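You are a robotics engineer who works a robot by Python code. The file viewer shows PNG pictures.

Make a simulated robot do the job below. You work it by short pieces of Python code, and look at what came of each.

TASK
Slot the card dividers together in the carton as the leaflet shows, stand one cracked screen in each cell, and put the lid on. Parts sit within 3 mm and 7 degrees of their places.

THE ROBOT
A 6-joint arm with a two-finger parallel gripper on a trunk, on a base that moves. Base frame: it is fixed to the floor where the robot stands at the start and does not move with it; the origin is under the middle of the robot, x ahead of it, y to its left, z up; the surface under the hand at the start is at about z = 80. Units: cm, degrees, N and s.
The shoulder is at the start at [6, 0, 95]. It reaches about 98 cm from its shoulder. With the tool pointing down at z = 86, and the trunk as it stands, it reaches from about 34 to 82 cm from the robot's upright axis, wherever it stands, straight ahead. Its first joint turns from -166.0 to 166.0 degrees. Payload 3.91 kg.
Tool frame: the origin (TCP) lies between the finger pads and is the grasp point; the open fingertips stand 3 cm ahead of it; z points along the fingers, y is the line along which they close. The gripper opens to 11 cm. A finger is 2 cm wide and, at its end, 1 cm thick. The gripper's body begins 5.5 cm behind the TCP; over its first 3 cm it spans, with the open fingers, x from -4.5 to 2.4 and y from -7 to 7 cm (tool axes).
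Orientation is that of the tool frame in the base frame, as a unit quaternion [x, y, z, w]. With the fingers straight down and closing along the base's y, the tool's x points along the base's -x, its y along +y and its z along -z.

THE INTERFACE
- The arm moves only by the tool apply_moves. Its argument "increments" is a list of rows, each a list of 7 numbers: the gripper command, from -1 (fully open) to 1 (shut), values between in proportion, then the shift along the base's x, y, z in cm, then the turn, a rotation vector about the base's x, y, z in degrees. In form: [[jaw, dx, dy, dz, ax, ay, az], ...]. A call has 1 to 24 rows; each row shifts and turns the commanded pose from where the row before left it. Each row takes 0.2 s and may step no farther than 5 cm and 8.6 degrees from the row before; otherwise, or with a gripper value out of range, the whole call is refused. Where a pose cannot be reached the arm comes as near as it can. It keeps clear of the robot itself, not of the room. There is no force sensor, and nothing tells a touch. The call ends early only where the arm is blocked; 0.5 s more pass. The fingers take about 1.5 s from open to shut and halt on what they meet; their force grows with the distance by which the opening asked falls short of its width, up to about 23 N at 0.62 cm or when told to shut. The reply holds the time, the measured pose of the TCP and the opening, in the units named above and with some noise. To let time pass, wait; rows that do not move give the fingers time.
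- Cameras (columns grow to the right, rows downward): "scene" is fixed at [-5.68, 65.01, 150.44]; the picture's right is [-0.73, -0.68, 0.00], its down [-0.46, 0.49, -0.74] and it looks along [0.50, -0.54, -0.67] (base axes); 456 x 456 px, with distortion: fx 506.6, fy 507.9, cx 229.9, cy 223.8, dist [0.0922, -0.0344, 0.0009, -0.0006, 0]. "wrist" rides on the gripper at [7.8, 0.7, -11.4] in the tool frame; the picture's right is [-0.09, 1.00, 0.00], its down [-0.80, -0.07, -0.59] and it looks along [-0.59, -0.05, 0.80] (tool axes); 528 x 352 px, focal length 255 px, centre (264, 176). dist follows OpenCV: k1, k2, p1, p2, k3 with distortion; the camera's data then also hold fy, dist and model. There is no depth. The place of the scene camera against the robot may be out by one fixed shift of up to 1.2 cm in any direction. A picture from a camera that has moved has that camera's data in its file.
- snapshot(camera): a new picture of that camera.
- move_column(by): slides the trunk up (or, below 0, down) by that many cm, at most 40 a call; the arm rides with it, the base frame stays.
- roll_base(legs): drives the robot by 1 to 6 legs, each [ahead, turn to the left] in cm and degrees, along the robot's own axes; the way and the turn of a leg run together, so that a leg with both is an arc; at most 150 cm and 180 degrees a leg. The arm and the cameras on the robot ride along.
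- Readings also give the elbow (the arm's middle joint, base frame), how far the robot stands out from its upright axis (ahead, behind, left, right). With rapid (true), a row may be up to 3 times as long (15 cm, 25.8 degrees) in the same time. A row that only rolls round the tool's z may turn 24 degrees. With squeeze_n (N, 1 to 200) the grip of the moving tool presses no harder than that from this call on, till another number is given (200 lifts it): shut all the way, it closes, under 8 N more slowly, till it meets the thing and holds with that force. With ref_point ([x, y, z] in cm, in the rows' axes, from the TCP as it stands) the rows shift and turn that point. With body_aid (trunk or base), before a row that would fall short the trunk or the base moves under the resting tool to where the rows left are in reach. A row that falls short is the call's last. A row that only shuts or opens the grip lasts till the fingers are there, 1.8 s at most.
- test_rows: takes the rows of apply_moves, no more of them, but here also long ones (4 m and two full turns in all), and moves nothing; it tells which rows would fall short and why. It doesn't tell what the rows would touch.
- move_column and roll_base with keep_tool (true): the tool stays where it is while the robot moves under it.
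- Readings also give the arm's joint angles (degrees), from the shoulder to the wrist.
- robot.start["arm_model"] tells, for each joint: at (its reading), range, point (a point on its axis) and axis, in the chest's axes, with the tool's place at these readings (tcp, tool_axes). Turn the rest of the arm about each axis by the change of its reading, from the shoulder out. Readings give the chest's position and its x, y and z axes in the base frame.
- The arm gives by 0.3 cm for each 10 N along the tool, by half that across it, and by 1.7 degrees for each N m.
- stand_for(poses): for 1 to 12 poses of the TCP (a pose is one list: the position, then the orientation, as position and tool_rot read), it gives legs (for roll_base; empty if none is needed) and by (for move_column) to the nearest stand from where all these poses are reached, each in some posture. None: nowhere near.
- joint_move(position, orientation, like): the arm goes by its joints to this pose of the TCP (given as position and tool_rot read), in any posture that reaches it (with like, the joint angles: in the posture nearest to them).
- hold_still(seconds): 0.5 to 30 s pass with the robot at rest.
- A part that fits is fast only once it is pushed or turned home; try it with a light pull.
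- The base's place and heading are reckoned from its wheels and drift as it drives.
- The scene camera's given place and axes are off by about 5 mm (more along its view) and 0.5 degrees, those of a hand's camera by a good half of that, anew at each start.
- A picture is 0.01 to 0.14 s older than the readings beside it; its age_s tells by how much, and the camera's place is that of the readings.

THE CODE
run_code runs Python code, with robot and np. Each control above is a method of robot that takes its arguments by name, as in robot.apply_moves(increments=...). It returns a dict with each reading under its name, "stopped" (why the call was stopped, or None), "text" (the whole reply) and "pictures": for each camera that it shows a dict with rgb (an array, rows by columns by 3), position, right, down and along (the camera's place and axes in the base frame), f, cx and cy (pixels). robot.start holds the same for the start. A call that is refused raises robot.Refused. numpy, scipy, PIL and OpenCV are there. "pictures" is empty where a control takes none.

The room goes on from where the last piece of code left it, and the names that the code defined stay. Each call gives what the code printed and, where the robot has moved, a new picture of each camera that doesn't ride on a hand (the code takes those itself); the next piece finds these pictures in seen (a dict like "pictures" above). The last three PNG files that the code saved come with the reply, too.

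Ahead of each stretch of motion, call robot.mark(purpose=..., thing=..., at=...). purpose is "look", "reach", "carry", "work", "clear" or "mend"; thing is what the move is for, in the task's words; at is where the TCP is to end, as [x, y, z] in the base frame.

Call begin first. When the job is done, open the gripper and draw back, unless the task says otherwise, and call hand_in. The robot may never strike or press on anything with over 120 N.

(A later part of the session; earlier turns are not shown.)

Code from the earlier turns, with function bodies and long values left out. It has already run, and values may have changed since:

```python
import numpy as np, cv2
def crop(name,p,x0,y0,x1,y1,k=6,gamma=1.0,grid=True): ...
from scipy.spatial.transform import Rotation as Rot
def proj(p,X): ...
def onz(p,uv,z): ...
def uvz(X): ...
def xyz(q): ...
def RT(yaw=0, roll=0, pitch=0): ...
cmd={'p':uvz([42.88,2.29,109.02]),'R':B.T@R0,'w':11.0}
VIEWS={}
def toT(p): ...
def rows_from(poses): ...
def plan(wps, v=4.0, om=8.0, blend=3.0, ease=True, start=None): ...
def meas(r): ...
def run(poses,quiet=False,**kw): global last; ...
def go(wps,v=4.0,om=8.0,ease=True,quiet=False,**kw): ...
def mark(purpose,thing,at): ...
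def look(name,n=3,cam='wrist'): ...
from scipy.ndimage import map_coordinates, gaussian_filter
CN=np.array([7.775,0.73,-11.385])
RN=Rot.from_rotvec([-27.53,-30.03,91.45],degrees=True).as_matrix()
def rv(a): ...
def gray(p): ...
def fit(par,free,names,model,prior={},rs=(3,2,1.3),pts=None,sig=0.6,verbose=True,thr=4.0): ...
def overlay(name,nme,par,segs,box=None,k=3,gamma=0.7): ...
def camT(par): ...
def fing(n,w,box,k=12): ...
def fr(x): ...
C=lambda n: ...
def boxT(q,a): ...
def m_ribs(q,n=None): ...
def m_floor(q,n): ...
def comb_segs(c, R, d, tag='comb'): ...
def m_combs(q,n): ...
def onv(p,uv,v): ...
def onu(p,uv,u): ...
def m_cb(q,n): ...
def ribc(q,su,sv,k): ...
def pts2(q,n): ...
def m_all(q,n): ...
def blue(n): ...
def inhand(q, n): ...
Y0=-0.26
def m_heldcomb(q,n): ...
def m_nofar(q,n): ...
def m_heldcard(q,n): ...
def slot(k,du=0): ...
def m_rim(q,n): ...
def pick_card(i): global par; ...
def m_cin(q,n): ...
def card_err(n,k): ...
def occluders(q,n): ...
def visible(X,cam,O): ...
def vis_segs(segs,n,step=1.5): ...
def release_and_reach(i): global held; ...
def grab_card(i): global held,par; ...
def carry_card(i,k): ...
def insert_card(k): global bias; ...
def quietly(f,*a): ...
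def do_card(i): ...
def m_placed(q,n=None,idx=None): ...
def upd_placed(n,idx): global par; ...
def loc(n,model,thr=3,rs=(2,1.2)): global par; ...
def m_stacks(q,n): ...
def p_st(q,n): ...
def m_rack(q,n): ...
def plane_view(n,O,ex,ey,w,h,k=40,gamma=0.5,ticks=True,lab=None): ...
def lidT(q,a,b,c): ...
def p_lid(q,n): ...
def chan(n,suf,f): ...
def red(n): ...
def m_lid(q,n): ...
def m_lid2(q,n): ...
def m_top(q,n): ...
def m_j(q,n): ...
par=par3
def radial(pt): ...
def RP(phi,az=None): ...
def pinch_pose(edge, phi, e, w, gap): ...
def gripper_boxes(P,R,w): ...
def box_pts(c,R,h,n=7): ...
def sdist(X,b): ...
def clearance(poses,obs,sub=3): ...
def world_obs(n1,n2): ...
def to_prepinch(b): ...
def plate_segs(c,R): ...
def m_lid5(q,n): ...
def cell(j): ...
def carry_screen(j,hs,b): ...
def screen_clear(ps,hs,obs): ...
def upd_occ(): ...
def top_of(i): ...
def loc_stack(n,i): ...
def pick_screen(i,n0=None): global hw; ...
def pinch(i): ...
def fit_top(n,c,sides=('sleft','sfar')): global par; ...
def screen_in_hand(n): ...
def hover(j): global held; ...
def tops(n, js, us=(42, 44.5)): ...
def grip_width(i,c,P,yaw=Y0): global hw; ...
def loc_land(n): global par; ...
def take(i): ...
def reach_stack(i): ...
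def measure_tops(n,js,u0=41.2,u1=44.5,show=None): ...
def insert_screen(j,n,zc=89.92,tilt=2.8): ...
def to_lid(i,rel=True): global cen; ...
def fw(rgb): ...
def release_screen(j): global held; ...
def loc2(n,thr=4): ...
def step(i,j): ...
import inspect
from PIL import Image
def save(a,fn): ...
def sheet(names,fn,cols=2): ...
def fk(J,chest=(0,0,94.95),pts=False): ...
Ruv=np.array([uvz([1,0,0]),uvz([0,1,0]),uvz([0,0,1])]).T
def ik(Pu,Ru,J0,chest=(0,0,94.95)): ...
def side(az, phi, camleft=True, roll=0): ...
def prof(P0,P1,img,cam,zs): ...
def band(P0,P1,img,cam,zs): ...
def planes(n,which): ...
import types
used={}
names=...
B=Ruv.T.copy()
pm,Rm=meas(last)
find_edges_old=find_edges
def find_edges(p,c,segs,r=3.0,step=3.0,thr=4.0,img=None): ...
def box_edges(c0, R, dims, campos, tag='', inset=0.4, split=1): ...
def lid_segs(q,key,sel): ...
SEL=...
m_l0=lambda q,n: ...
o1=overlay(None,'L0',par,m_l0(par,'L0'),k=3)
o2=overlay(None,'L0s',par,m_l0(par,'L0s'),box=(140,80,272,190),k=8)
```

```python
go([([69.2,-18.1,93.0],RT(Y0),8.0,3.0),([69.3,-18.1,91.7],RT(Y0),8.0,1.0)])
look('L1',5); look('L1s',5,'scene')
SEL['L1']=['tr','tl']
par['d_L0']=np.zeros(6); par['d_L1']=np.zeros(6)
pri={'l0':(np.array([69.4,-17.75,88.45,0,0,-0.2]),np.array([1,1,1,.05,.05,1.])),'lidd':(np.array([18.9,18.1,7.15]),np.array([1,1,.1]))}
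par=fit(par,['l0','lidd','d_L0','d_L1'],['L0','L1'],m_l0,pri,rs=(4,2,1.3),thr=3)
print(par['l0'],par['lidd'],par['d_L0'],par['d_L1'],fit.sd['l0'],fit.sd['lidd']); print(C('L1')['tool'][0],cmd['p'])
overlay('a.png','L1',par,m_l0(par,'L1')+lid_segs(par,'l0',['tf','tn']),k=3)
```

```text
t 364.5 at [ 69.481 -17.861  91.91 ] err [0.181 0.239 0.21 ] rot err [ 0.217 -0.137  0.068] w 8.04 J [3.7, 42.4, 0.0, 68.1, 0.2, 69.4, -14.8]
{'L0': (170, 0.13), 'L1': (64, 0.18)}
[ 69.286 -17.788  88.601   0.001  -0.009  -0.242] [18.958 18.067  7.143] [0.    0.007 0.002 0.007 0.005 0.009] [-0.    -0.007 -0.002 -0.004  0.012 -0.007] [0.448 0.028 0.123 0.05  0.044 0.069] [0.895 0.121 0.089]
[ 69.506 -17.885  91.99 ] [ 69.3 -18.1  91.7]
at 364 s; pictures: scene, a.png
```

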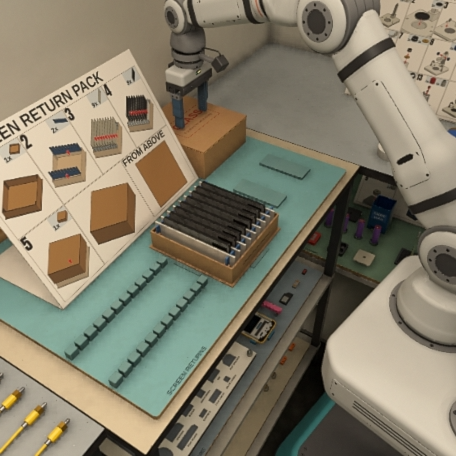

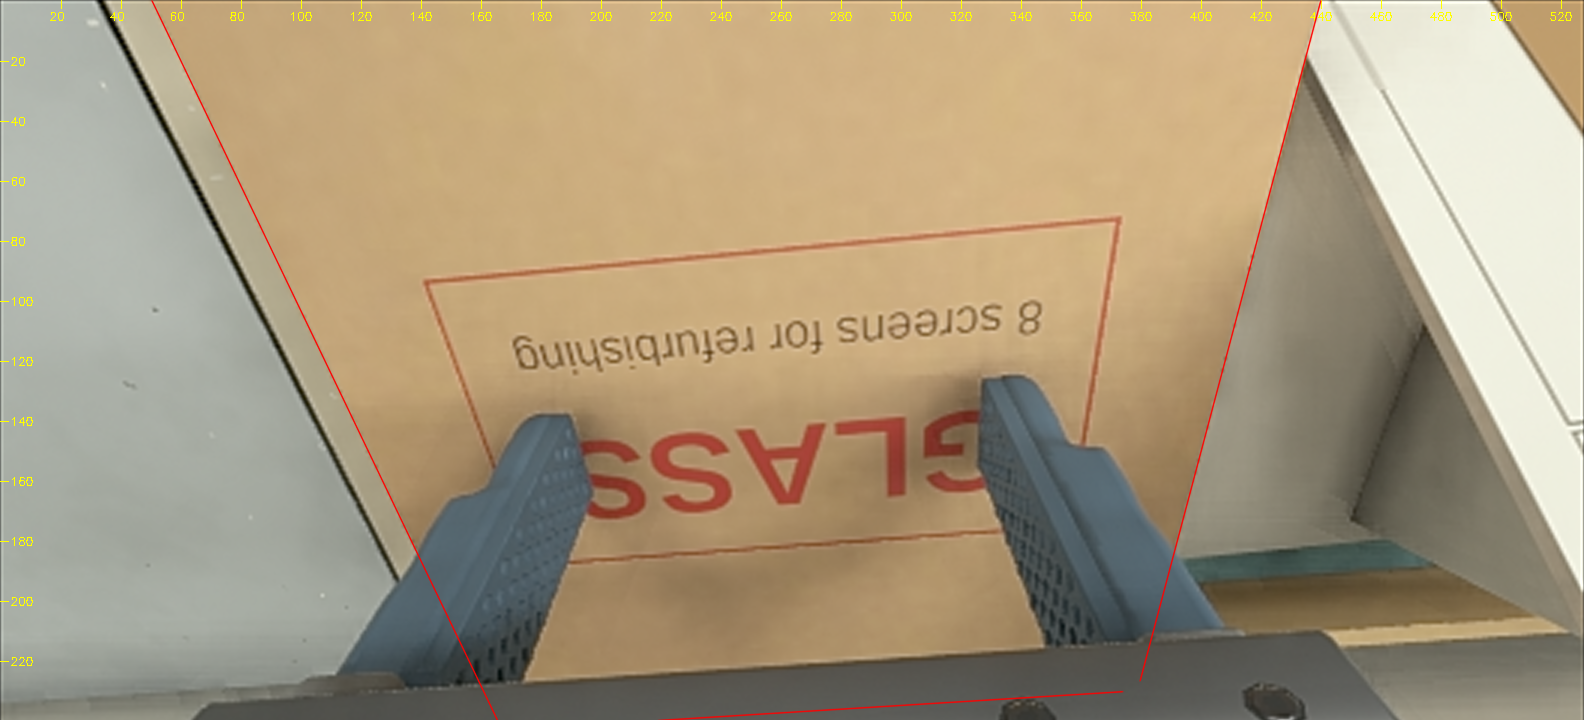

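```python
VIEWS['L0']['mask'][200:219,195:335]=False
par=fit(par,['l0','lidd','d_L0','d_L1'],['L0','L1'],m_l0,pri,rs=(2.5,1.3),thr=3)
print(par['l0'],par['lidd'],fit.sd['l0'],fit.sd['lidd'])
mark('work','lid',[69.3,-18.1,90.85])
go([([69.3,-18.1,90.85],RT(Y0),8.0,0.35)])
look('L2',5); SEL['L2']=['tr','tl']; print(C('L2')['tool'][0])
```

```text
{'L0': (217, 0.12), 'L1': (64, 0.16)}
[ 69.25  -17.787  88.607  -0.003  -0.011  -0.244] [18.886 18.062  7.143] [0.086 0.028 0.122 0.049 0.044 0.068] [0.126 0.12  0.089]
t 365.5 at [ 69.556 -17.845  91.24 ] err [0.256 0.255 0.39 ] rot err [-0.023 -0.228  0.296] w 8.02 J [3.6, 42.7, 0.0, 68.7, 0.1, 68.4, -14.6]
[ 69.509 -17.82   91.354]
at 366 s; pictures: scene
```

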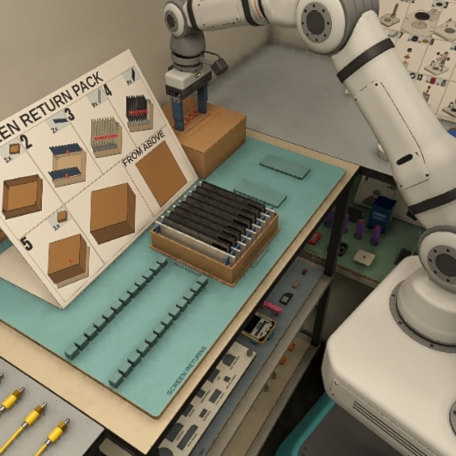

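```python
mark('work','lid',[67.05,-23.45,90.85])
go([([68.6,-20.1,90.85],RT(Y0-3.5),8.0,0.6)],om=2.0)
look('L3',5); look('L3s',5,'scene')
SEL['L3']=['tr','tl']; par['d_L3']=np.zeros(6)
P3,R3=C('L3')['tool']; P2,R2=C('L2')['tool']
dR=R3@R2.T; l=par['l0']; par['l1']=np.r_[P3+dR@(l[:3]-P2),0,0,l[5]+Rot.from_matrix(dR).as_rotvec(degrees=True)[2]]; par['l1'][2]=l[2]
print(par['l1'])
overlay('a.png','L3',par,lid_segs(par,'l1',['tr','tl']),k=3)
```

```text
t 367.0 at [ 68.946 -19.6    91.34 ] err [0.346 0.5   0.49 ] rot err [-0.03  -0.227 -0.001] w 8.01 J [5.3, 42.5, 0.0, 69.2, 0.1, 68.1, -12.8]
[ 68.63  -19.584  88.607   0.      0.     -3.926]
at 367 s; pictures: scene, a.png
```

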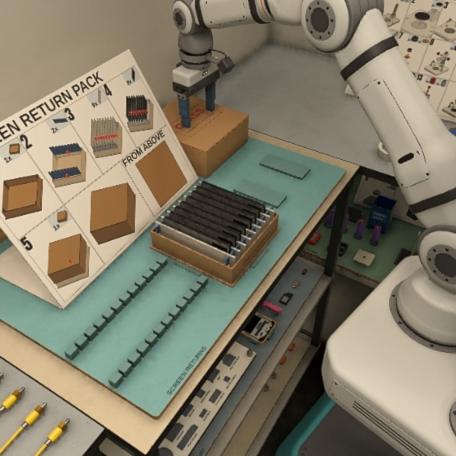

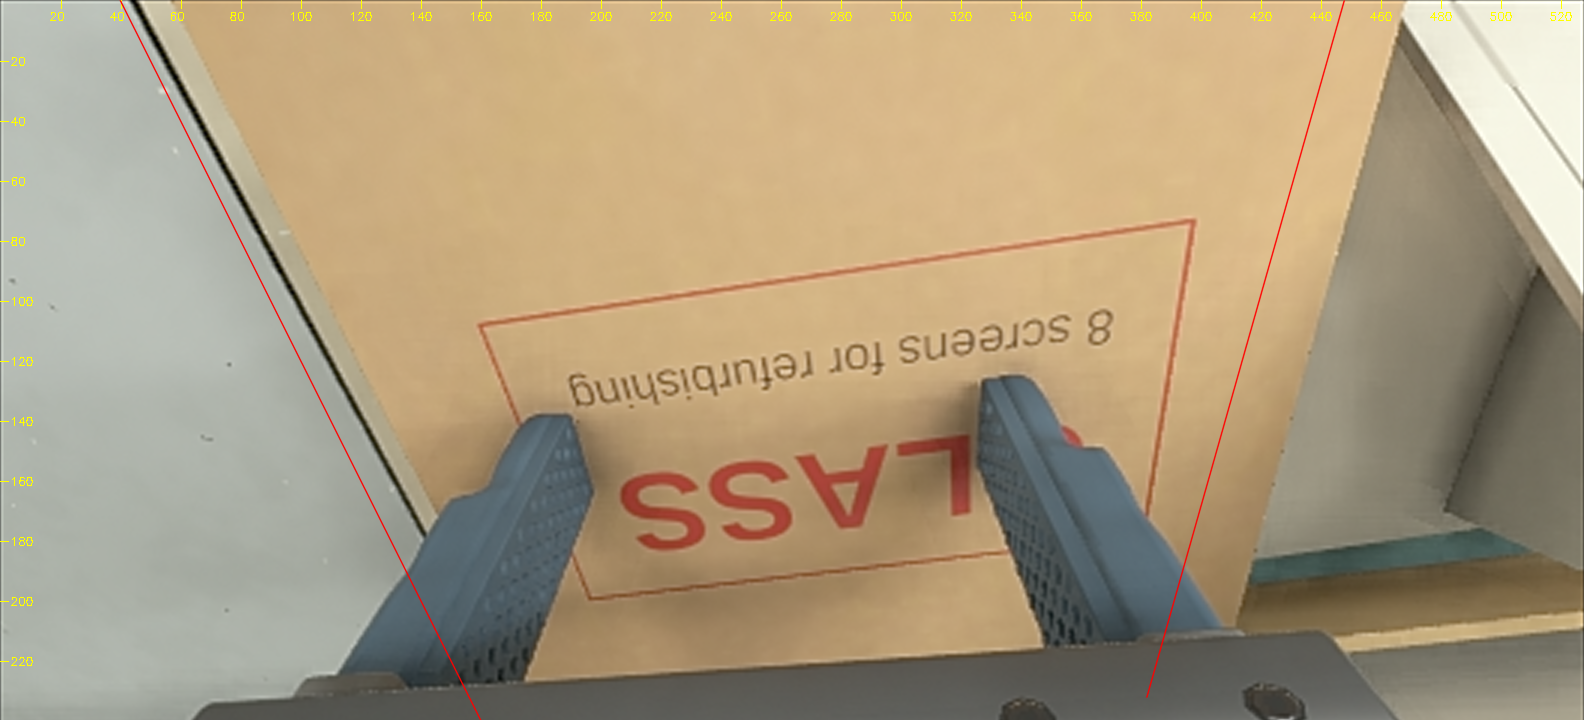

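```python
par['l1']=par['l0'].copy()
pr1={'l1':(par['l0'].copy(),np.array([.01,1,.01,.01,.01,3.]))}
par=fit(par,['l1'],['L3'],lambda q,n: lid_segs(q,'l1',['tr','tl']),pr1,rs=(8,3,1.3),thr=3); print(par['l1'],par['l0'])
overlay('a.png','L3',par,lid_segs(par,'l1',['tr','tl']),k=3)
d=np.abs(VIEWS['L3s']['rgb']-VIEWS['L0s']['rgb'])[80:190,140:272]; save(cv2.resize(d*5,None,fx=6,fy=6,interpolation=cv2.INTER_NEAREST),'b.png')
for n in ['L1','L2','L3']:
    P_,R_=C(n)['tool']; cm=VIEWS[n]['cmd']; print(n,P_-cm['p'],Rot.from_matrix(R_@cm['R'].T).as_rotvec(degrees=True))
```

```text
{'L3': (65, 0.23)}
[ 69.25  -18.333  88.624  -0.003  -0.01   -0.45 ] [ 69.25  -17.787  88.607  -0.003  -0.011  -0.244]
L1 [0.206 0.215 0.29 ] [ 0.205 -0.129  0.083]
L2 [0.209 0.28  0.504] [ 0.036 -0.242  0.175]
L3 [0.283 0.47  0.513] [-0.052 -0.295 -0.006]
at 367 s; pictures: a.png, b.png
```

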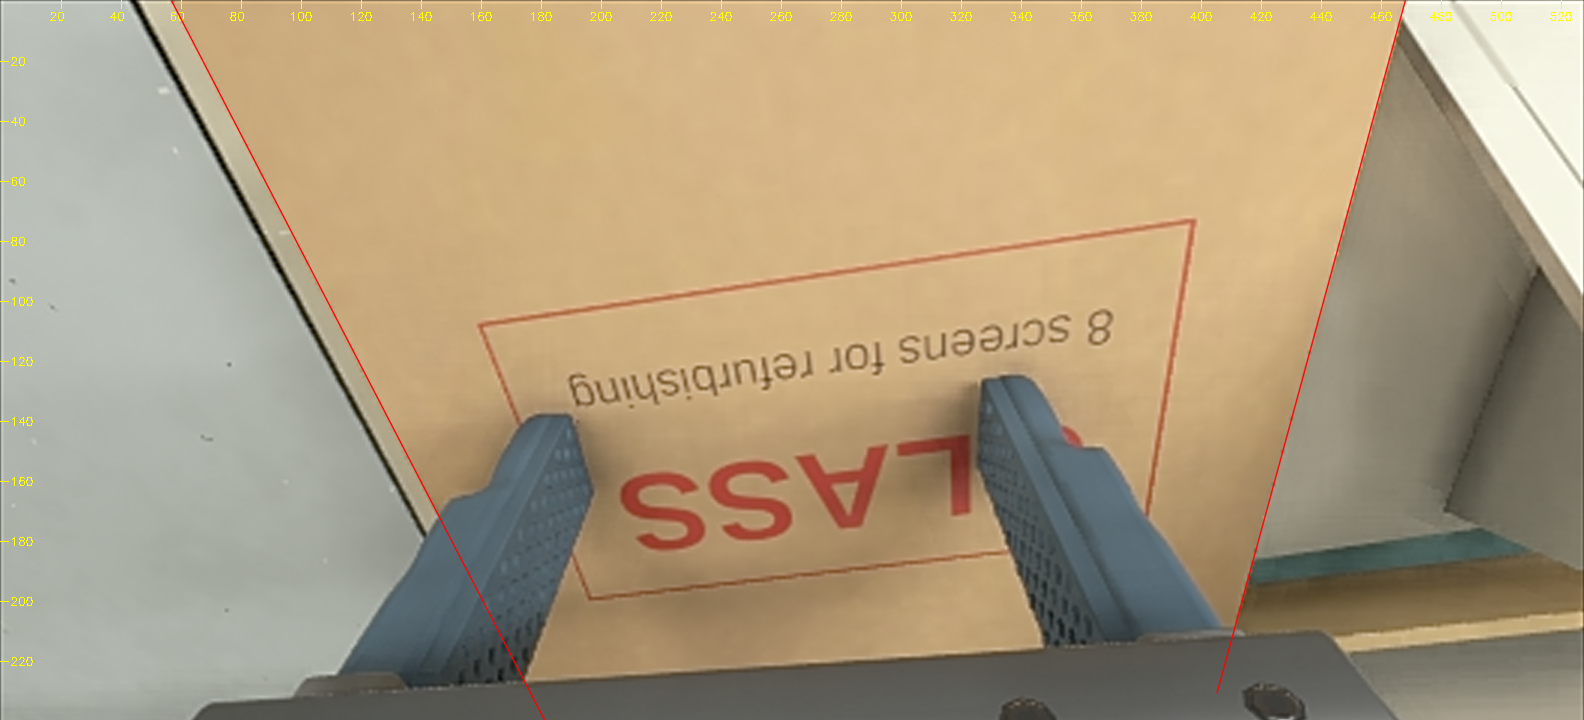

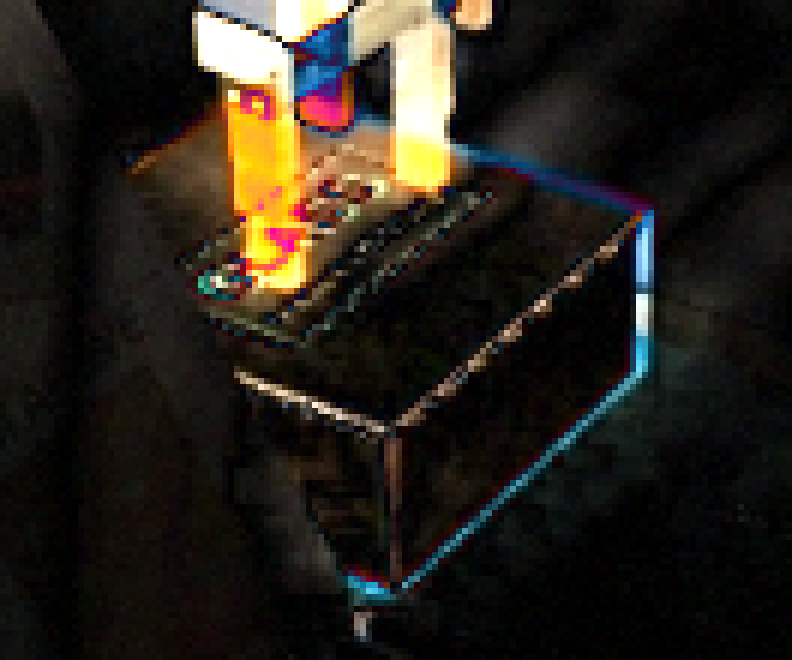

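```python
c_=C('L0')
print('risers', par.get('pc'))
for n in ['r0','h3d']: pass
img=plane_view('r0',[40,-5,82.0],[1,0,0],[0,-1,0],18,24,40,0.8); save(img,'a.png')
for phi in (17,21):
  for ug in (56,57.5,59):
    for az in (90,87,84):
        s=''
        for dz in (0,6,12,18):
            J,e=ik([ug,-31.7,85.6],side(az,phi),[35,60,0,60,50,110,-50],(0,0,94.95+dz)); s+=' | %d J2 %.0f J3 %.0f J5 %.1f'%(dz,J[1],J[3],J[5])
        print(phi,ug,az,s)
```

```text
risers [[47.461 -1.341 -0.15 ]
 [47.481  0.455 -0.207]
 [47.478  2.25  -0.318]
 [47.496  4.05  -0.206]
 [47.502  5.836 -0.186]
 [47.506  7.61  -0.282]
 [47.506  9.404 -0.176]
 [47.533 11.208 -0.323]
 [47.542 13.021 -0.275]]
17 56 90  | 0 J2 65 J3 58 J5 114.1 | 6 J2 71 J3 56 J5 111.6 | 12 J2 77 J3 52 J5 109.8 | 18 J2 85 J3 45 J5 109.2
17 56 87  | 0 J2 64 J3 61 J5 111.6 | 6 J2 69 J3 59 J5 109.1 | 12 J2 76 J3 55 J5 107.3 | 18 J2 84 J3 48 J5 106.5
17 56 84  | 0 J2 62 J3 63 J5 109.2 | 6 J2 68 J3 62 J5 106.7 | 12 J2 75 J3 58 J5 104.9 | 18 J2 82 J3 52 J5 103.9
17 57.5 90  | 0 J2 67 J3 54 J5 115.0 | 6 J2 73 J3 52 J5 112.7 | 12 J2 79 J3 47 J5 111.1 | 18 J2 88 J3 39 J5 110.9
17 57.5 87  | 0 J2 65 J3 57 J5 112.4 | 6 J2 71 J3 55 J5 110.0 | 12 J2 78 J3 51 J5 108.5 | 18 J2 86 J3 43 J5 108.0
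17 57.5 84  | 0 J2 64 J3 60 J5 109.9 | 6 J2 70 J3 58 J5 107.5 | 12 J2 76 J3 54 J5 105.8 | 18 J2 84 J3 47 J5 105.1
17 59 90  | 0 J2 69 J3 49 J5 116.1 | 6 J2 75 J3 47 J5 113.9 | 12 J2 82 J3 42 J5 112.7 | 18 J2 91 J3 32 J5 113.1
17 59 87  | 0 J2 67 J3 53 J5 113.3 | 6 J2 73 J3 50 J5 111.1 | 12 J2 80 J3 46 J5 109.7 | 18 J2 89 J3 37 J5 109.7
17 59 84  | 0 J2 66 J3 56 J5 110.6 | 6 J2 72 J3 54 J5 108.4 | 12 J2 78 J3 49 J5 106.9 | 18 J2 87 J3 42 J5 106.5
21 56 90  | 0 J2 63 J3 60 J5 111.1 | 6 J2 69 J3 58 J5 108.3 | 12 J2 75 J3 54 J5 106.2 | 18 J2 83 J3 48 J5 105.2
21 56 87  | 0 J2 62 J3 62 J5 108.7 | 6 J2 67 J3 61 J5 105.9 | 12 J2 74 J3 57 J5 103.8 | 18 J2 81 J3 51 J5 102.6
21 56 84  | 0 J2 61 J3 65 J5 106.3 | 6 J2 66 J3 63 J5 103.5 | 12 J2 73 J3 60 J5 101.4 | 18 J2 80 J3 54 J5 100.1
21 57.5 90  | 0 J2 65 J3 56 J5 112.1 | 6 J2 71 J3 54 J5 109.4 | 12 J2 77 J3 50 J5 107.5 | 18 J2 85 J3 43 J5 106.8
21 57.5 87  | 0 J2 64 J3 58 J5 109.5 | 6 J2 69 J3 57 J5 106.9 | 12 J2 76 J3 53 J5 104.9 | 18 J2 83 J3 47 J5 104.0
21 57.5 84  | 0 J2 62 J3 61 J5 107.0 | 6 J2 68 J3 60 J5 104.3 | 12 J2 74 J3 56 J5 102.4 | 18 J2 82 J3 50 J5 101.3
21 59 90  | 0 J2 67 J3 51 J5 113.2 | 6 J2 73 J3 49 J5 110.6 | 12 J2 79 J3 45 J5 109.0 | 18 J2 88 J3 37 J5 108.8
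21 59 87  | 0 J2 66 J3 54 J5 110.5 | 6 J2 71 J3 52 J5 107.9 | 12 J2 78 J3 48 J5 106.2 | 18 J2 86 J3 41 J5 105.6
21 59 84  | 0 J2 64 J3 57 J5 107.8 | 6 J2 70 J3 56 J5 105.3 | 12 J2 76 J3 52 J5 103.5 | 18 J2 84 J3 45 J5 102.7
at 367 s; pictures: a.png
```

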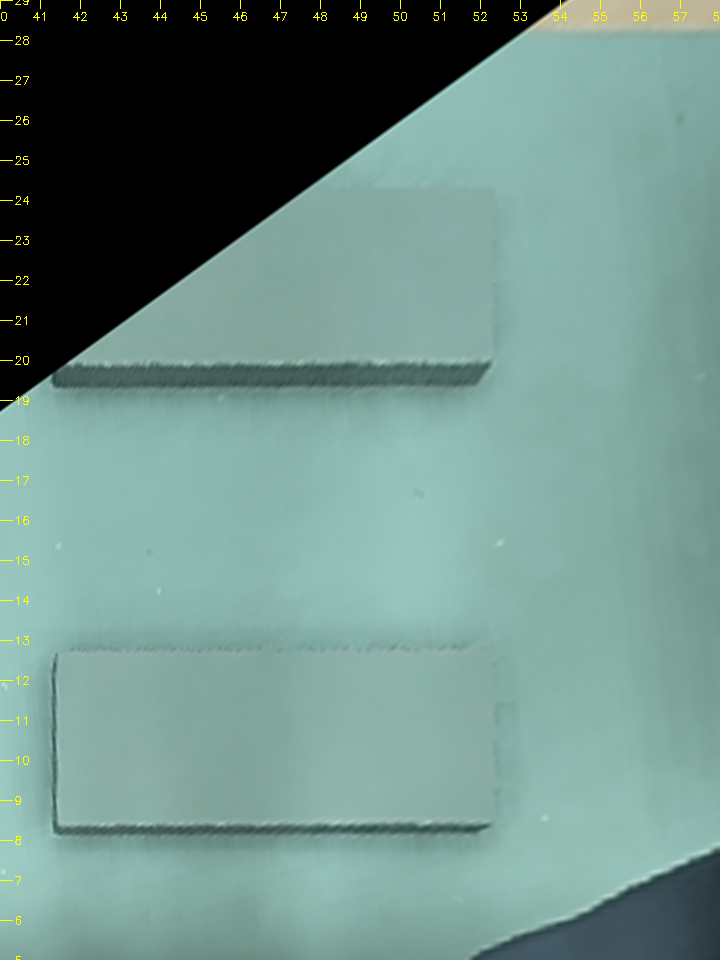

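```python
mark('work','lid',[62.1,-23.0,90.68])
R_=cmd['R'].copy()
go([([68.6,-20.1,90.68],R_,8.0,0.3),([66.7,-20.95,90.68],R_,8.0,0.6)])
look('L4',5); look('L4s',5,'scene')
def label_segs(q,key):
    l=q[key]; a,b=q['lab'][:2]; R=rv(l[3:]); T=lambda x,y:l[:3]+R@[x,y,0]
    return [(T(-a,-b),T(-a,b)),(T(a,-b),T(a,b))]
X=[onz(C('L1'),q,88.6) for q in [(142,94),(372.5,72.5)]]; print(X)
overlay('a.png','L4',par,lid_segs(par,'l1',['tr','tl']),k=3)
print(C('L4')['tool'][0]-cmd['p'])
```

```text
t 368.4 at [ 67.275 -20.587  91.22 ] err [0.575 0.363 0.54 ] rot err [-0.044 -0.341 -0.001] w 8.01 J [6.5, 40.2, 0.0, 73.4, 0.1, 66.0, -14.0]
[array([ 65.937, -24.187,  88.6  ]), array([ 65.958, -11.337,  88.6  ])]
[0.428 0.331 0.597]
at 368 s; pictures: scene, a.png
```

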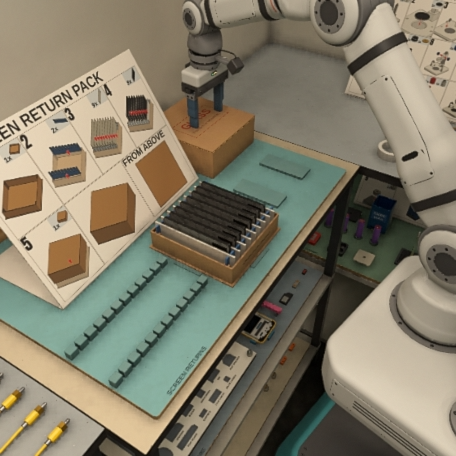

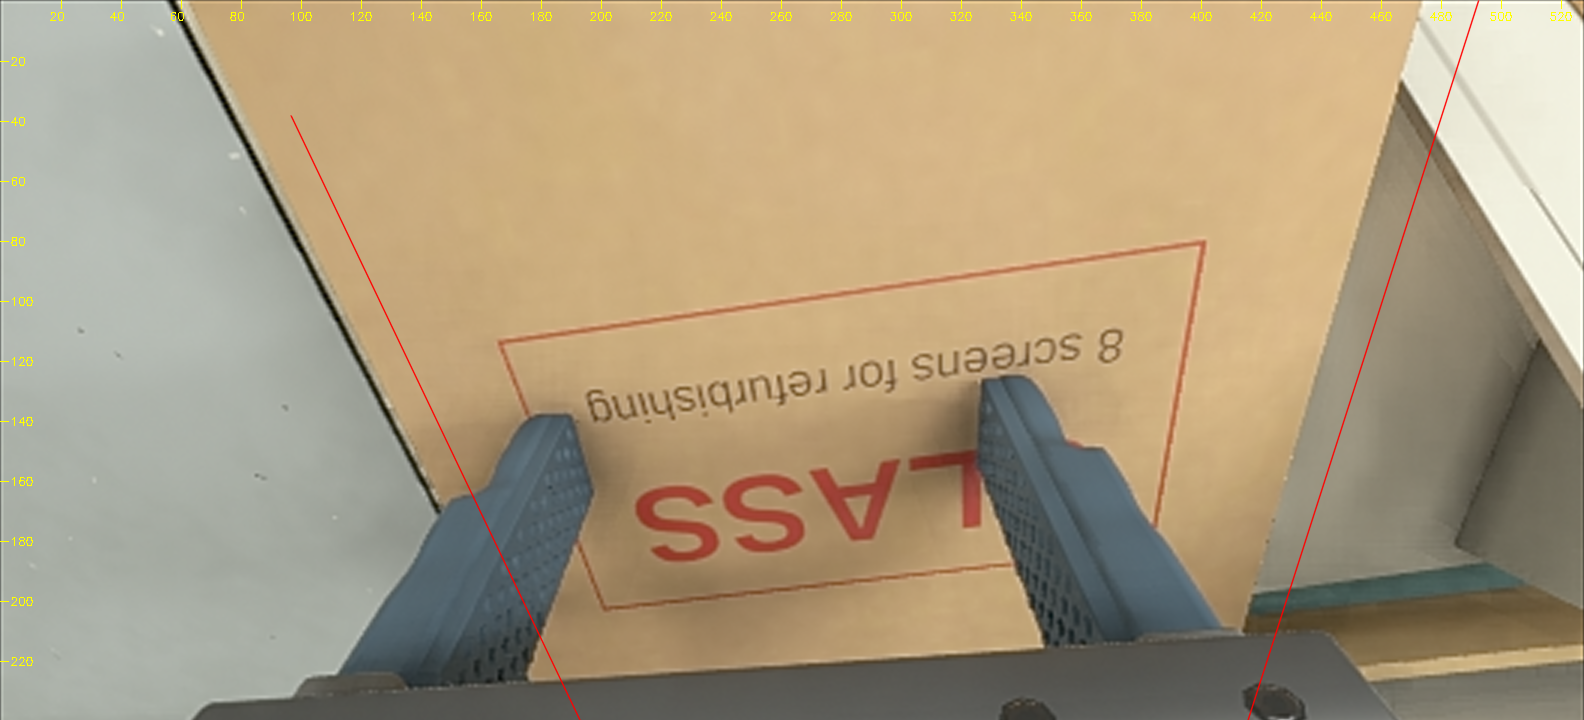

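```python
def lid_top_pose(n,guess,r0=10):
    global par
    par['l1']=np.array(guess,float)
    par=fit(par,['l1'],[n],lambda q,_: lid_segs(q,'l1',['tr','tl']),{'l1':(par['l1'].copy(),np.array([.001,2,.001,.001,.001,3.]))},rs=(r0,3,1.3),thr=3,verbose=False)
    l=par['l1']; R=rv(l[3:]); xs=np.arange(-5,-1.6,0.02); g=VIEWS[n]['rgb']
    X=np.array([l[:3]+R@[x,y,0] for y in np.linspace(-5,5,40) for x in xs]); q=proj(C(n),X)
    f=(map_coordinates(g[...,1]/g[...,0].clip(1),[q[:,1],q[:,0]],order=1)).reshape(40,-1).mean(0); x=xs[np.argmin(gaussian_filter(f,2))]
    par['l1'][:3]+=R@[x+3.30,0,0]; return par['l1'].copy()
for n,g in [('L1',par['l0']),('L3',[69.1,-18.33,88.6,0,0,-.4]),('L4',[67.7,-19,88.6,0,0,-.6])]:
    l=lid_top_pose(n,g); print(n,l,C(n)['tool'][0]-l[:3])
```

```text
L1 [ 69.23  -17.787  88.607  -0.003  -0.011  -0.233] [ 0.275 -0.098  3.382]
L3 [ 69.02  -18.321  88.6    -0.      0.     -0.284] [-0.137 -1.309  2.762]
L4 [ 67.64  -19.142  88.601   0.      0.     -0.07 ] [-0.512 -1.477  2.676]
at 368 s; pictures: none, as the robot has not moved
```

```python
R_=cmd['R'].copy(); p0=cmd['p'].copy()
go([(p0+[-5.6,-2.35,-0.03],R_,8.0,0.8)])
look('L5',5); look('L5s',5,'scene')
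l=lid_top_pose('L5',[63.1,-21.0,88.6,0,0,0],r0=14); print(l,C('L5')['tool'][0]-l[:3])
overlay('a.png','L5',par,lid_segs(par,'l1',['tr','tl','tn']),k=3)
```

```text
t 370.6 at [ 61.363 -22.984  91.29 ] err [0.263 0.316 0.64 ] rot err [-0.059 -0.454 -0.001] w 8.01 J [10.4, 33.5, 0.0, 85.3, 0.2, 60.8, -17.9]
[ 61.98  -21.426  88.6     0.      0.     -0.577] [-0.692 -1.607  2.776]
at 371 s; pictures: scene, a.png
```

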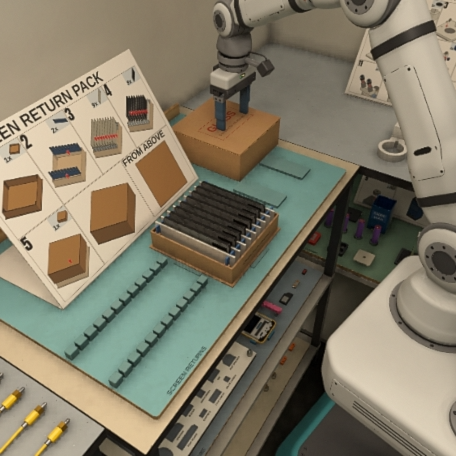

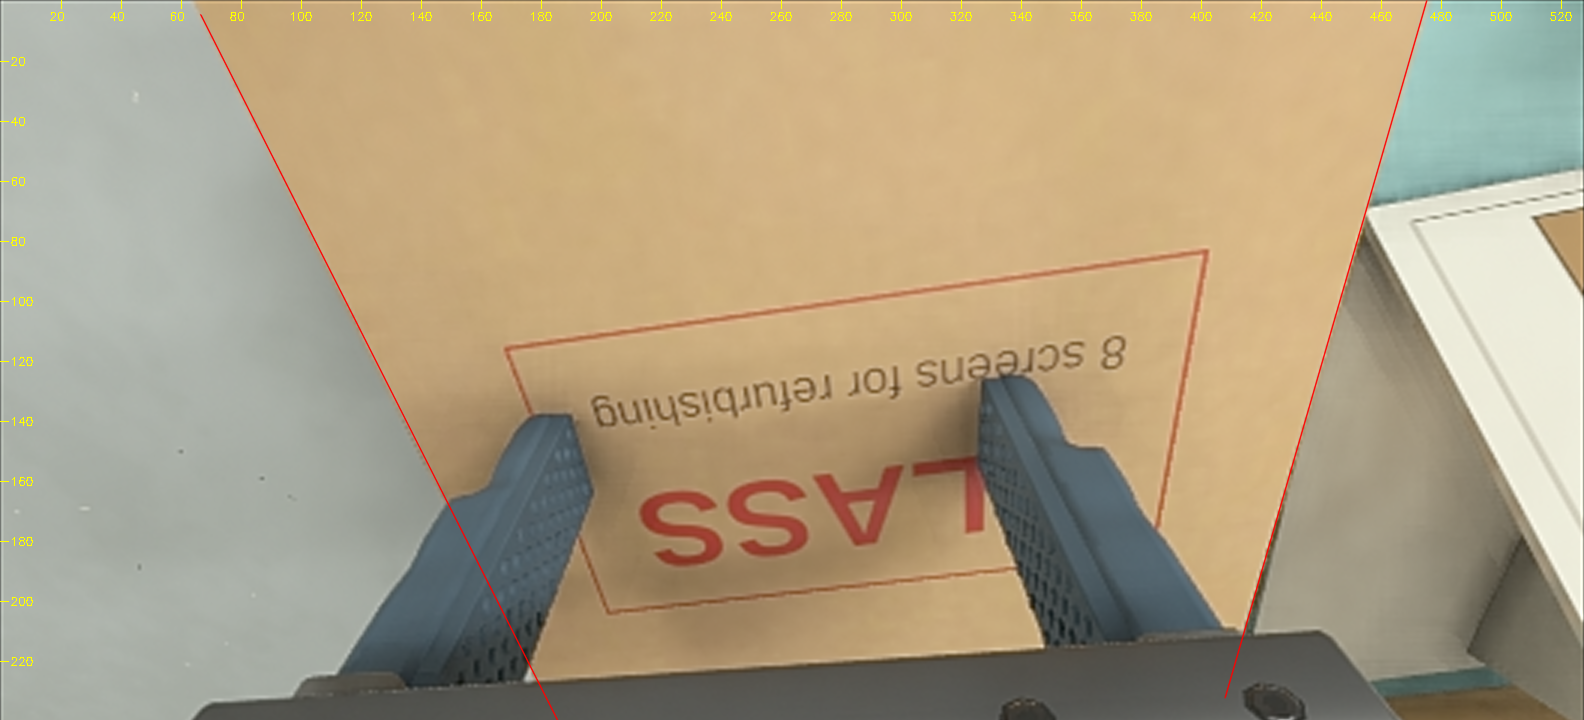

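```python
TT=2.78; PHI=17.0; UREL=-5.2
def grip_pose(l,over,tipz,w,phi=PHI,urel=UREL):
    # lower pad's tip 'over' cm inside the right face, at height tipz
    Rl=rv([0,0,l[5]]); tip=l[:3]+Rl@[urel,-par['lidd'][1]/2+over,0]; tip[2]=tipz
    R=side(90+l[5],phi); return tip-R@[0,-w/2,TT],R
l=par['l1'].copy()
Pp,Rp=grip_pose(l,-1.6,82.3,8.3); print(Pp)
def chk(poses,dz,J0):
    J=np.array(J0,float); out=[]
    for P,R,w in poses:
        J,e=ik(P,R,J,(0,0,94.95+dz)); _,_,pts=fk(J,np.array((0,0,94.95+dz)),True); out.append(np.r_[J[[0,1,3,4,5,6]],e,uvz(pts[5])])
    return np.array(out)
obs={'lid':(l[:3]-[0,0,3.6],rv(l[3:]),np.array([9.44,9.03,3.6])),'table':(np.array([55,-40,75.2]),np.eye(3),np.array([30,40,5.])),'mat':(np.array([55,0,80.8]),np.eye(3),np.array([22,29.1,.6]))}
DZ=7.0
st=(cmd['p']+[0,0,DZ],cmd['R'],8.0)
poses=plan([([58.5,-31.0,93.0],side(89,50),8.3,3.0),(Pp,Rp,8.3,2.0)],om=7.5,start=st)
sv=dict(cmd); cmd.update(p=st[0]); print(clearance(poses,obs)); cmd.update(sv)
print(np.round(chk(poses,DZ,last['joint angles']),1))
Pg,Rg=grip_pose(l,0.33,81.25,7.9); print(Pg,np.round(chk([(Pg,Rg,0),(Pg+[-1,0,2],Rg,0),(Pg+[-7,1,6],Rg,0)],DZ,[35,60,0,60,50,110,-50]),1))
```

```text
[ 56.659 -33.449  87.081]
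{'lid': (1.12, (4, 0)), 'table': (0.96, (10, 0)), 'mat': (2.81, (10, 0))}
[[ 12.4  34.7  84.8   3.4  61.7 -21.6   0.   60.8 -25.  117.7]
 [ 16.   37.   82.6  10.4  65.1 -28.8   0.   60.3 -29.  116.6]
 [ 19.5  40.   79.8  16.6  69.8 -35.1   0.   59.7 -33.  115.1]
 [ 22.7  43.5  76.4  21.9  75.4 -40.2   0.   59.2 -36.9 113.2]
 [ 25.7  47.5  72.4  26.4  81.6 -44.2   0.   58.7 -40.7 111.1]
 [ 28.2  51.8  68.1  30.4  88.1 -47.1   0.   58.3 -44.1 108.6]
 [ 30.1  56.2  64.4  34.4  93.9 -48.9   0.   57.8 -46.7 105.4]
 [ 31.7  60.9  60.7  38.2  99.7 -50.    0.   57.4 -48.9 102. ]
 [ 33.1  65.8  56.5  42.  105.7 -50.4   0.   57.  -50.9  98.4]
 [ 34.2  70.8  52.   45.9 111.6 -50.    0.   56.6 -52.5  94.7]
 [ 34.6  73.   49.9  47.7 114.2 -49.5   0.   56.5 -53.1  93.1]]
[ 56.678 -31.577  85.84 ] [[ 33.6  71.9  54.7  47.4 111.1 -51.8   0.   56.5 -51.2  91.8]
 [ 34.1  68.6  58.4  46.8 111.2 -52.5   0.   55.5 -51.2  93.8]
 [ 37.3  57.7  74.9  42.8 108.8 -58.5   0.   49.5 -50.2  97.8]]
at 371 s; pictures: none, as the robot has not moved
```

```python
DZ=9.0
Pp,Rp=grip_pose(l,-1.5,82.3,8.3,phi=19)
mark('reach','lid',Pp)
last=robot.move_column(by=DZ); print(last['stopped'],last['chest position'])
pm,Rm=meas(last); print(pm,cmd['p']+[0,0,DZ],Rot.from_matrix(Rm@cmd['R'].T).as_rotvec(degrees=True))
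cmd['p']=cmd['p']+[0,0,DZ]
poses=plan([([58.5,-31.2,93.4],side(89,50),8.3,3.0),(Pp-[0.15,0.2,0.1],Rp,8.3,2.0)],om=7.5)
print(clearance(poses,obs))
print(robot.test_rows(increments=rows_from(poses))['text'])
```

```text
None [0.14, 0.0, 104.06]
[ 61.275 -23.017  99.81 ] [ 61.1  -23.3   99.65] [ 0.212 -0.143  0.227]
{'lid': (1.38, (10, 2)), 'table': (0.87, (10, 0)), 'mat': (2.88, (10, 0))}
every row is in reach
at 372 s; pictures: scene
```

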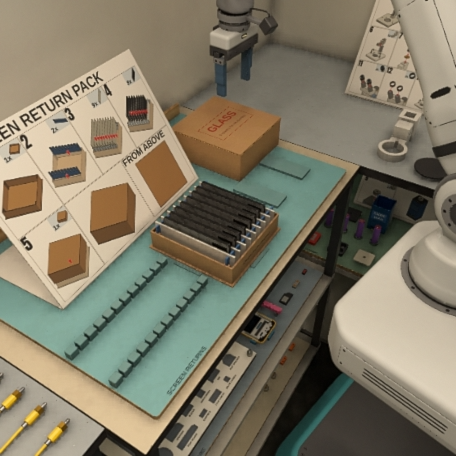

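```python
look('L6',5); look('L6s',5,'scene')
run(poses)
look('L7',5); look('L7s',5,'scene')
par['l1']=l.copy()
overlay('a.png','L7',par,lid_segs(par,'l1',['tr','br','nr','tn','bn','nl','tl','tf']),k=3)
overlay('b.png','L6',par,lid_segs(par,'l1',['tr','tn','tl','tf']),k=2)
```

```text
t 374.9 at [ 56.594 -33.166  87.18 ] err [0.082 0.215 0.151] rot err [ 0.366 -0.044 -0.239] w 8.33 J [34.5, 73.6, 0.0, 51.1, 46.3, 111.5, -51.1]
at 375 s; pictures: scene, a.png, b.png
```

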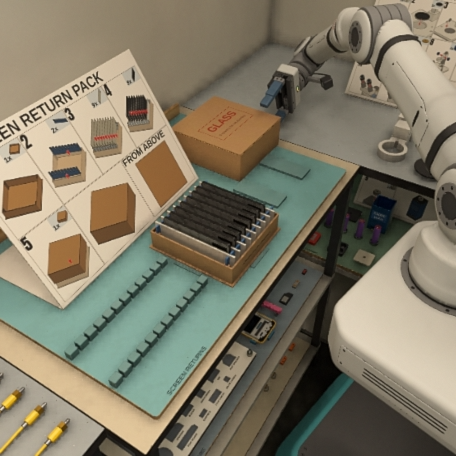

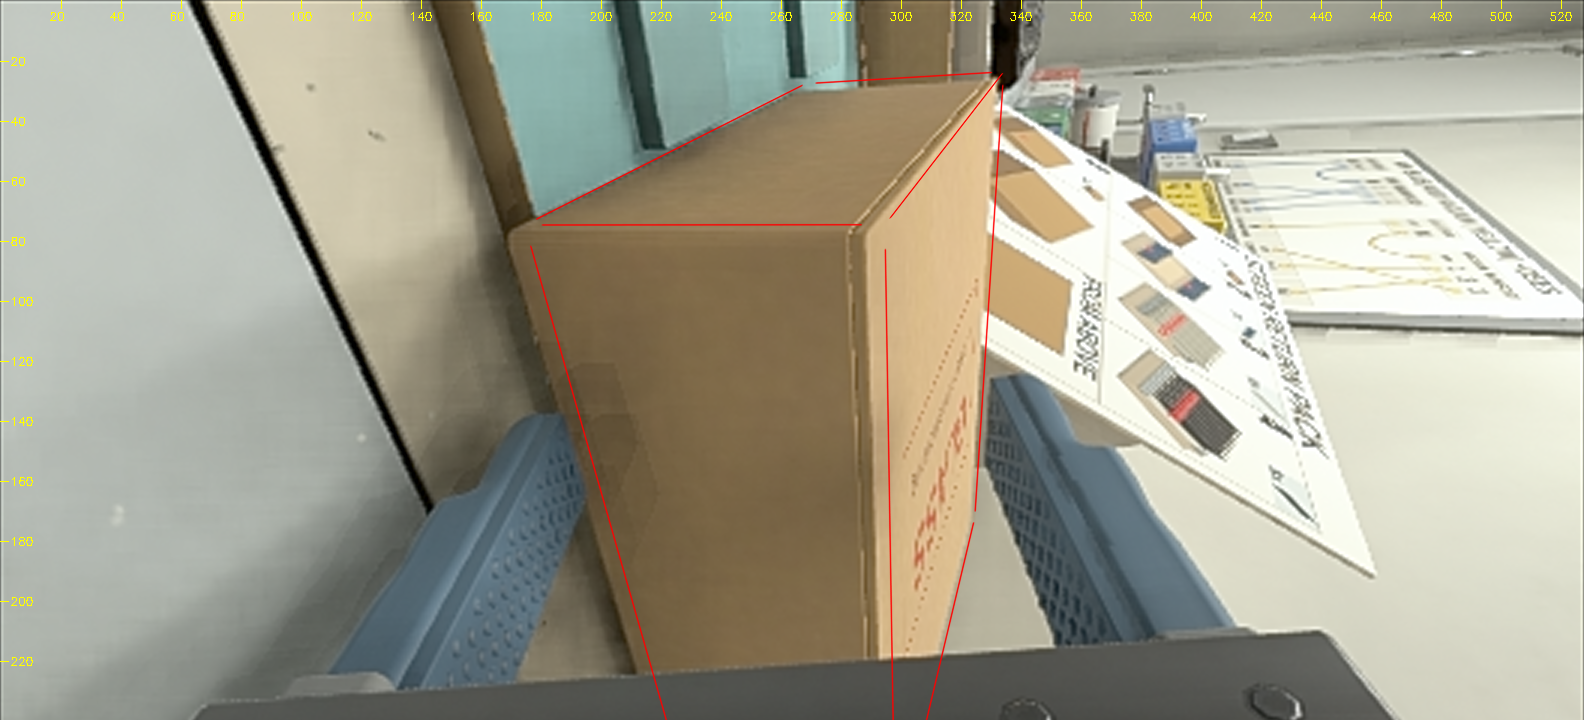

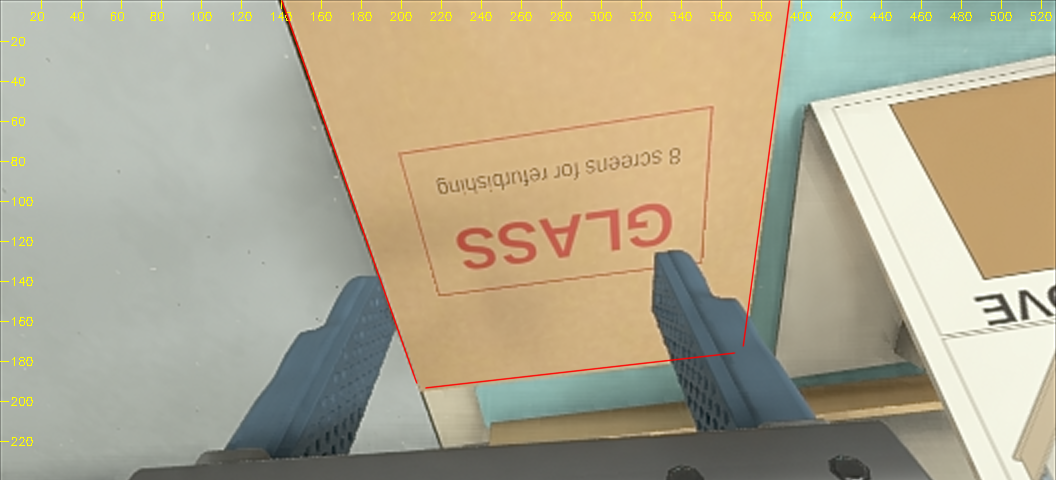

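```python
crop('a.png',VIEWS['L7'],130,0,360,230,6,0.6)
crop('b.png',VIEWS['L7'],140,50,230,190,10,0.5)
print(CN,RN,par['wc'])
```

```text
[  7.775   0.73  -11.385] [[-0.087 -0.802 -0.591]
 [ 0.996 -0.07  -0.051]
 [-0.    -0.593  0.805]] [-0.054  0.206  0.357 -0.1    0.185  0.074]
at 375 s; pictures: a.png, b.png
```

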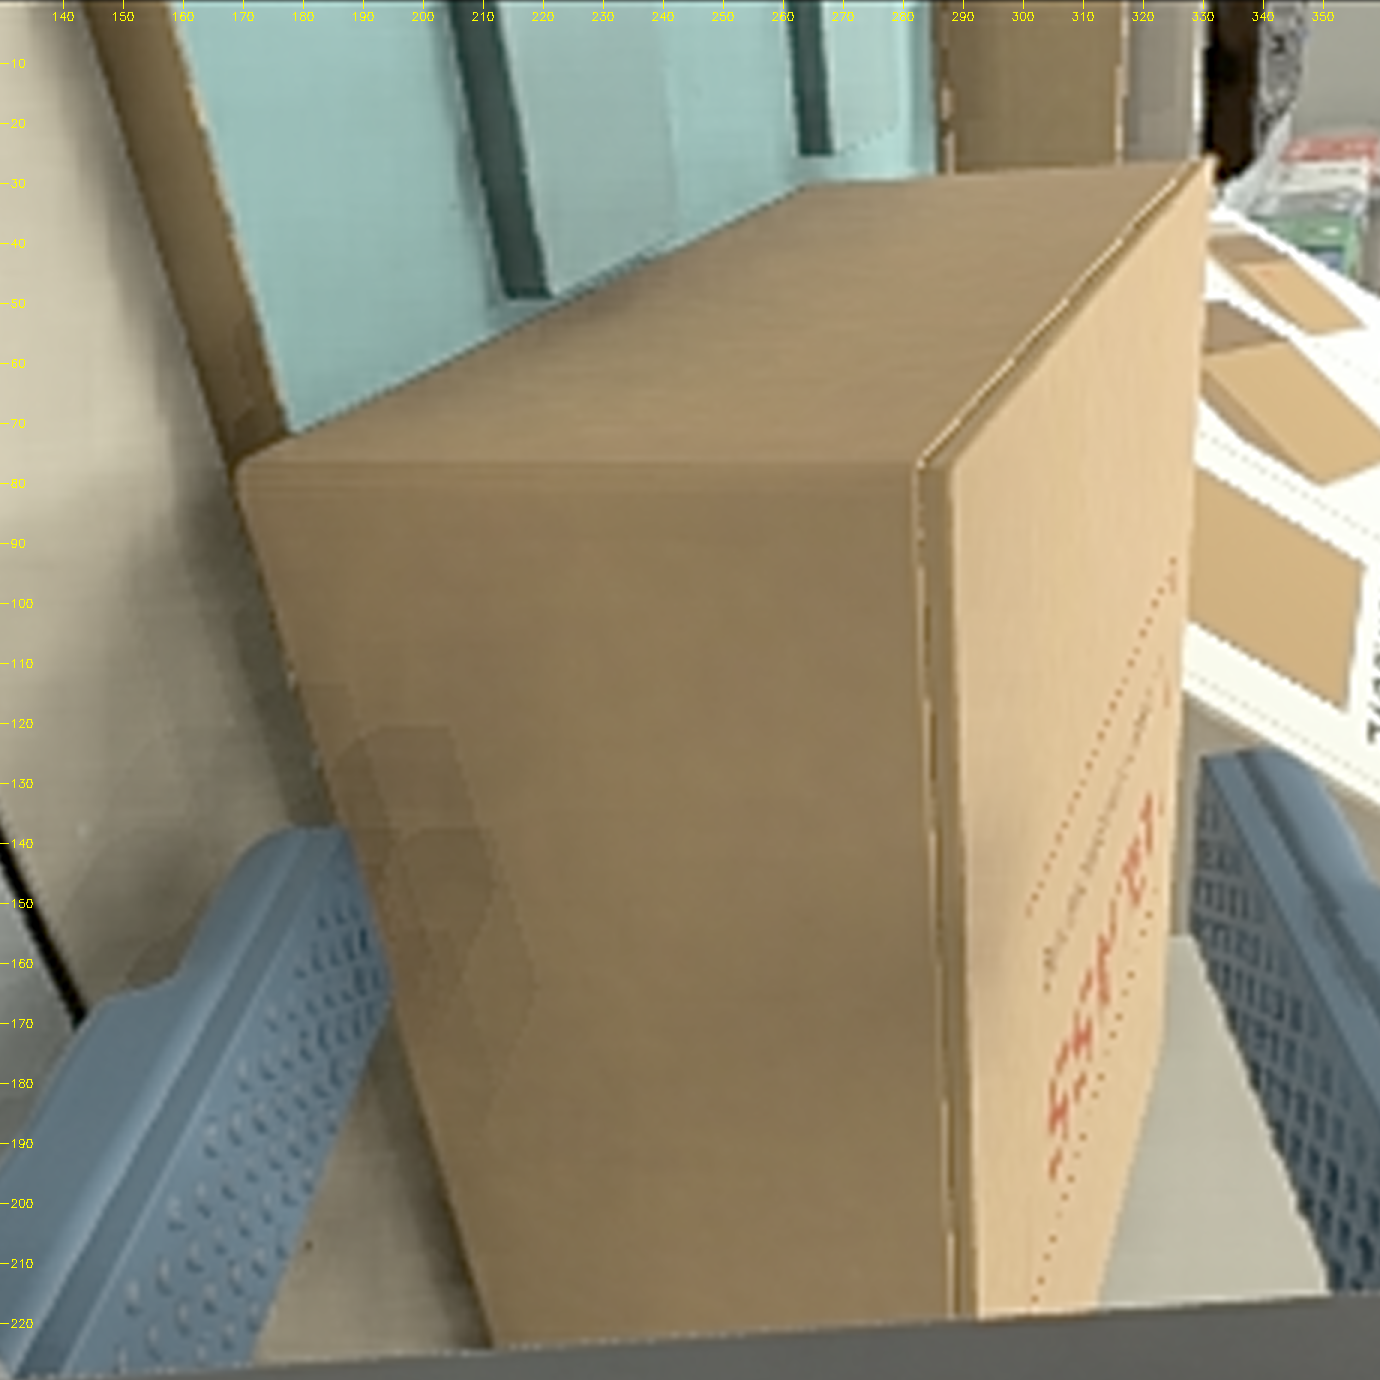

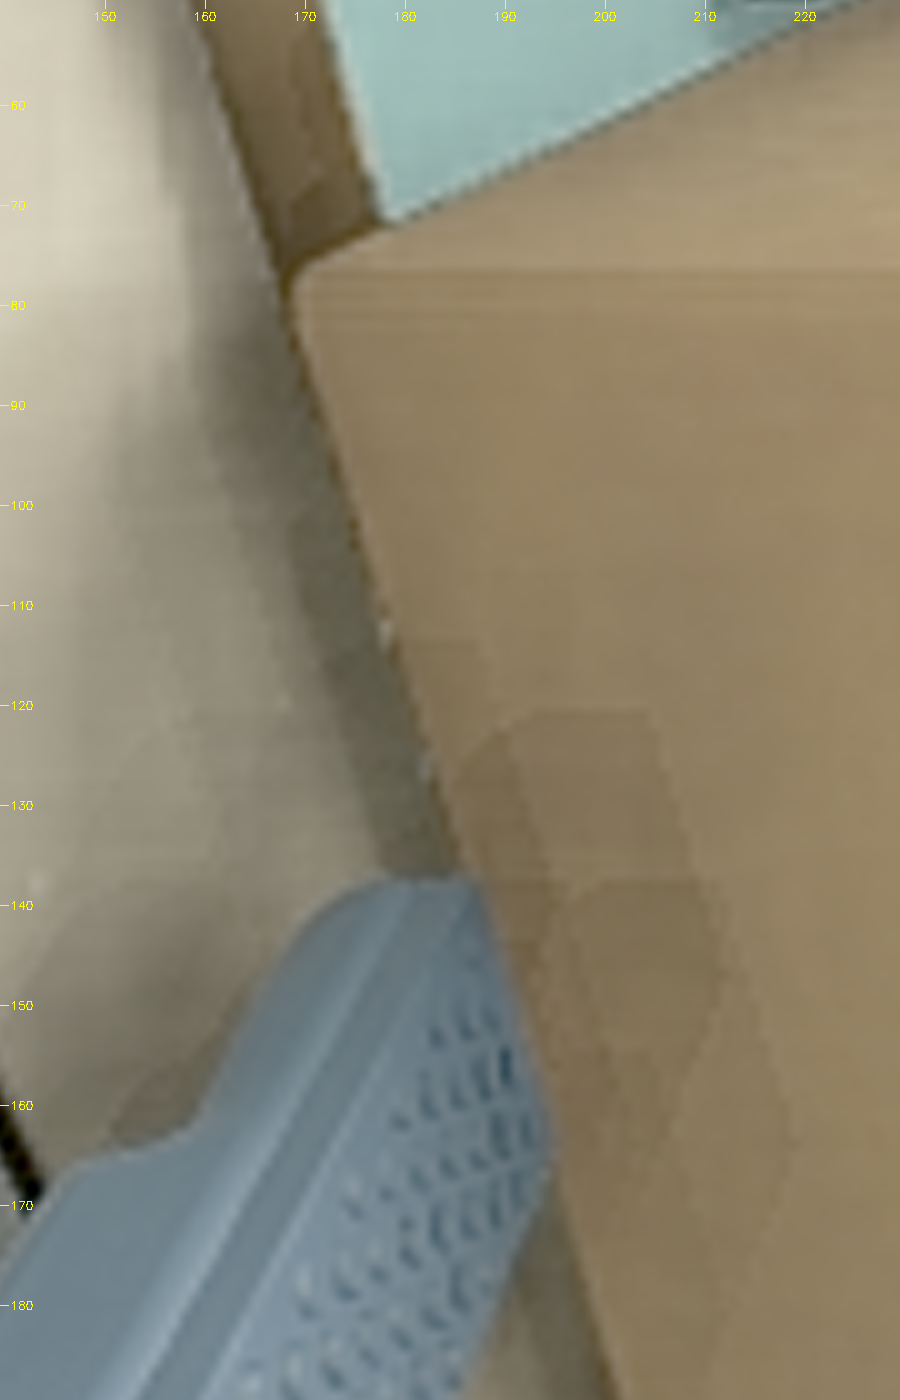

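```python
VIEWS['L7']['mask'][:]=False
m=np.zeros((352,528),np.uint8)
cv2.fillPoly(m,[np.array([[0,230],[528,202],[528,352],[0,352]]),np.array([[165,130],[192,130],[202,170],[180,225],[100,230]]),np.array([[327,120],[350,118],[420,215],[345,220],[326,160]])],1)
VIEWS['L7']['mask']=m>0
SIDE=['br','bn','nl',('tl',0.03,1),'tf','tr','tn']
par['l2']=par['l1']+[0.15,0.1,-0.36,0,0,0]; par['lh']=np.array([7.15])
def m_side(key,sel):
    def f_(q,n):
        q=dict(q); q['lidd']=np.r_[q['lidd'][:2],q['lh']]; return lid_segs(q,key,sel)
    return f_
pr2={'l2':(par['l2'].copy(),np.array([1,1,1,2,2,2.])),'lh':(np.array([7.15]),np.array([.3]))}
par=fit(par,['l2','lh'],['L7'],m_side('l2',SIDE),pr2,rs=(2.5,1.6,1.2),thr=3)
print(par['l2'],par['lh'],fit.sd['l2'],fit.sd['lh'],par['l1'])
overlay('a.png','L7',par,m_side('l2',SIDE+['nr'])(par,'L7'),box=(130,0,360,230),k=6)
c7=C('L7'); P7,R7=c7['tool']
print('mat side',[np.round(onv(c7,q,-29.1+par['l2'][1]-par['l1'][1]),2) for q in [(143.5,0.5),(157.5,0.5),(163.8,62),(174.6,62)]])
print('table edge',np.round(onv(c7,(68.5,1),-33.6+par['l2'][1]-par['l1'][1]),2))
```

```text
Traceback (most recent call last):
  File "code123", line 2, in <module>
    VIEWS['L7']['mask'][:]=False
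    ~~~~~~~~~~~^^^^^^^^
KeyError: 'mask'
at 375 s; pictures: none, as the robot has not moved
```

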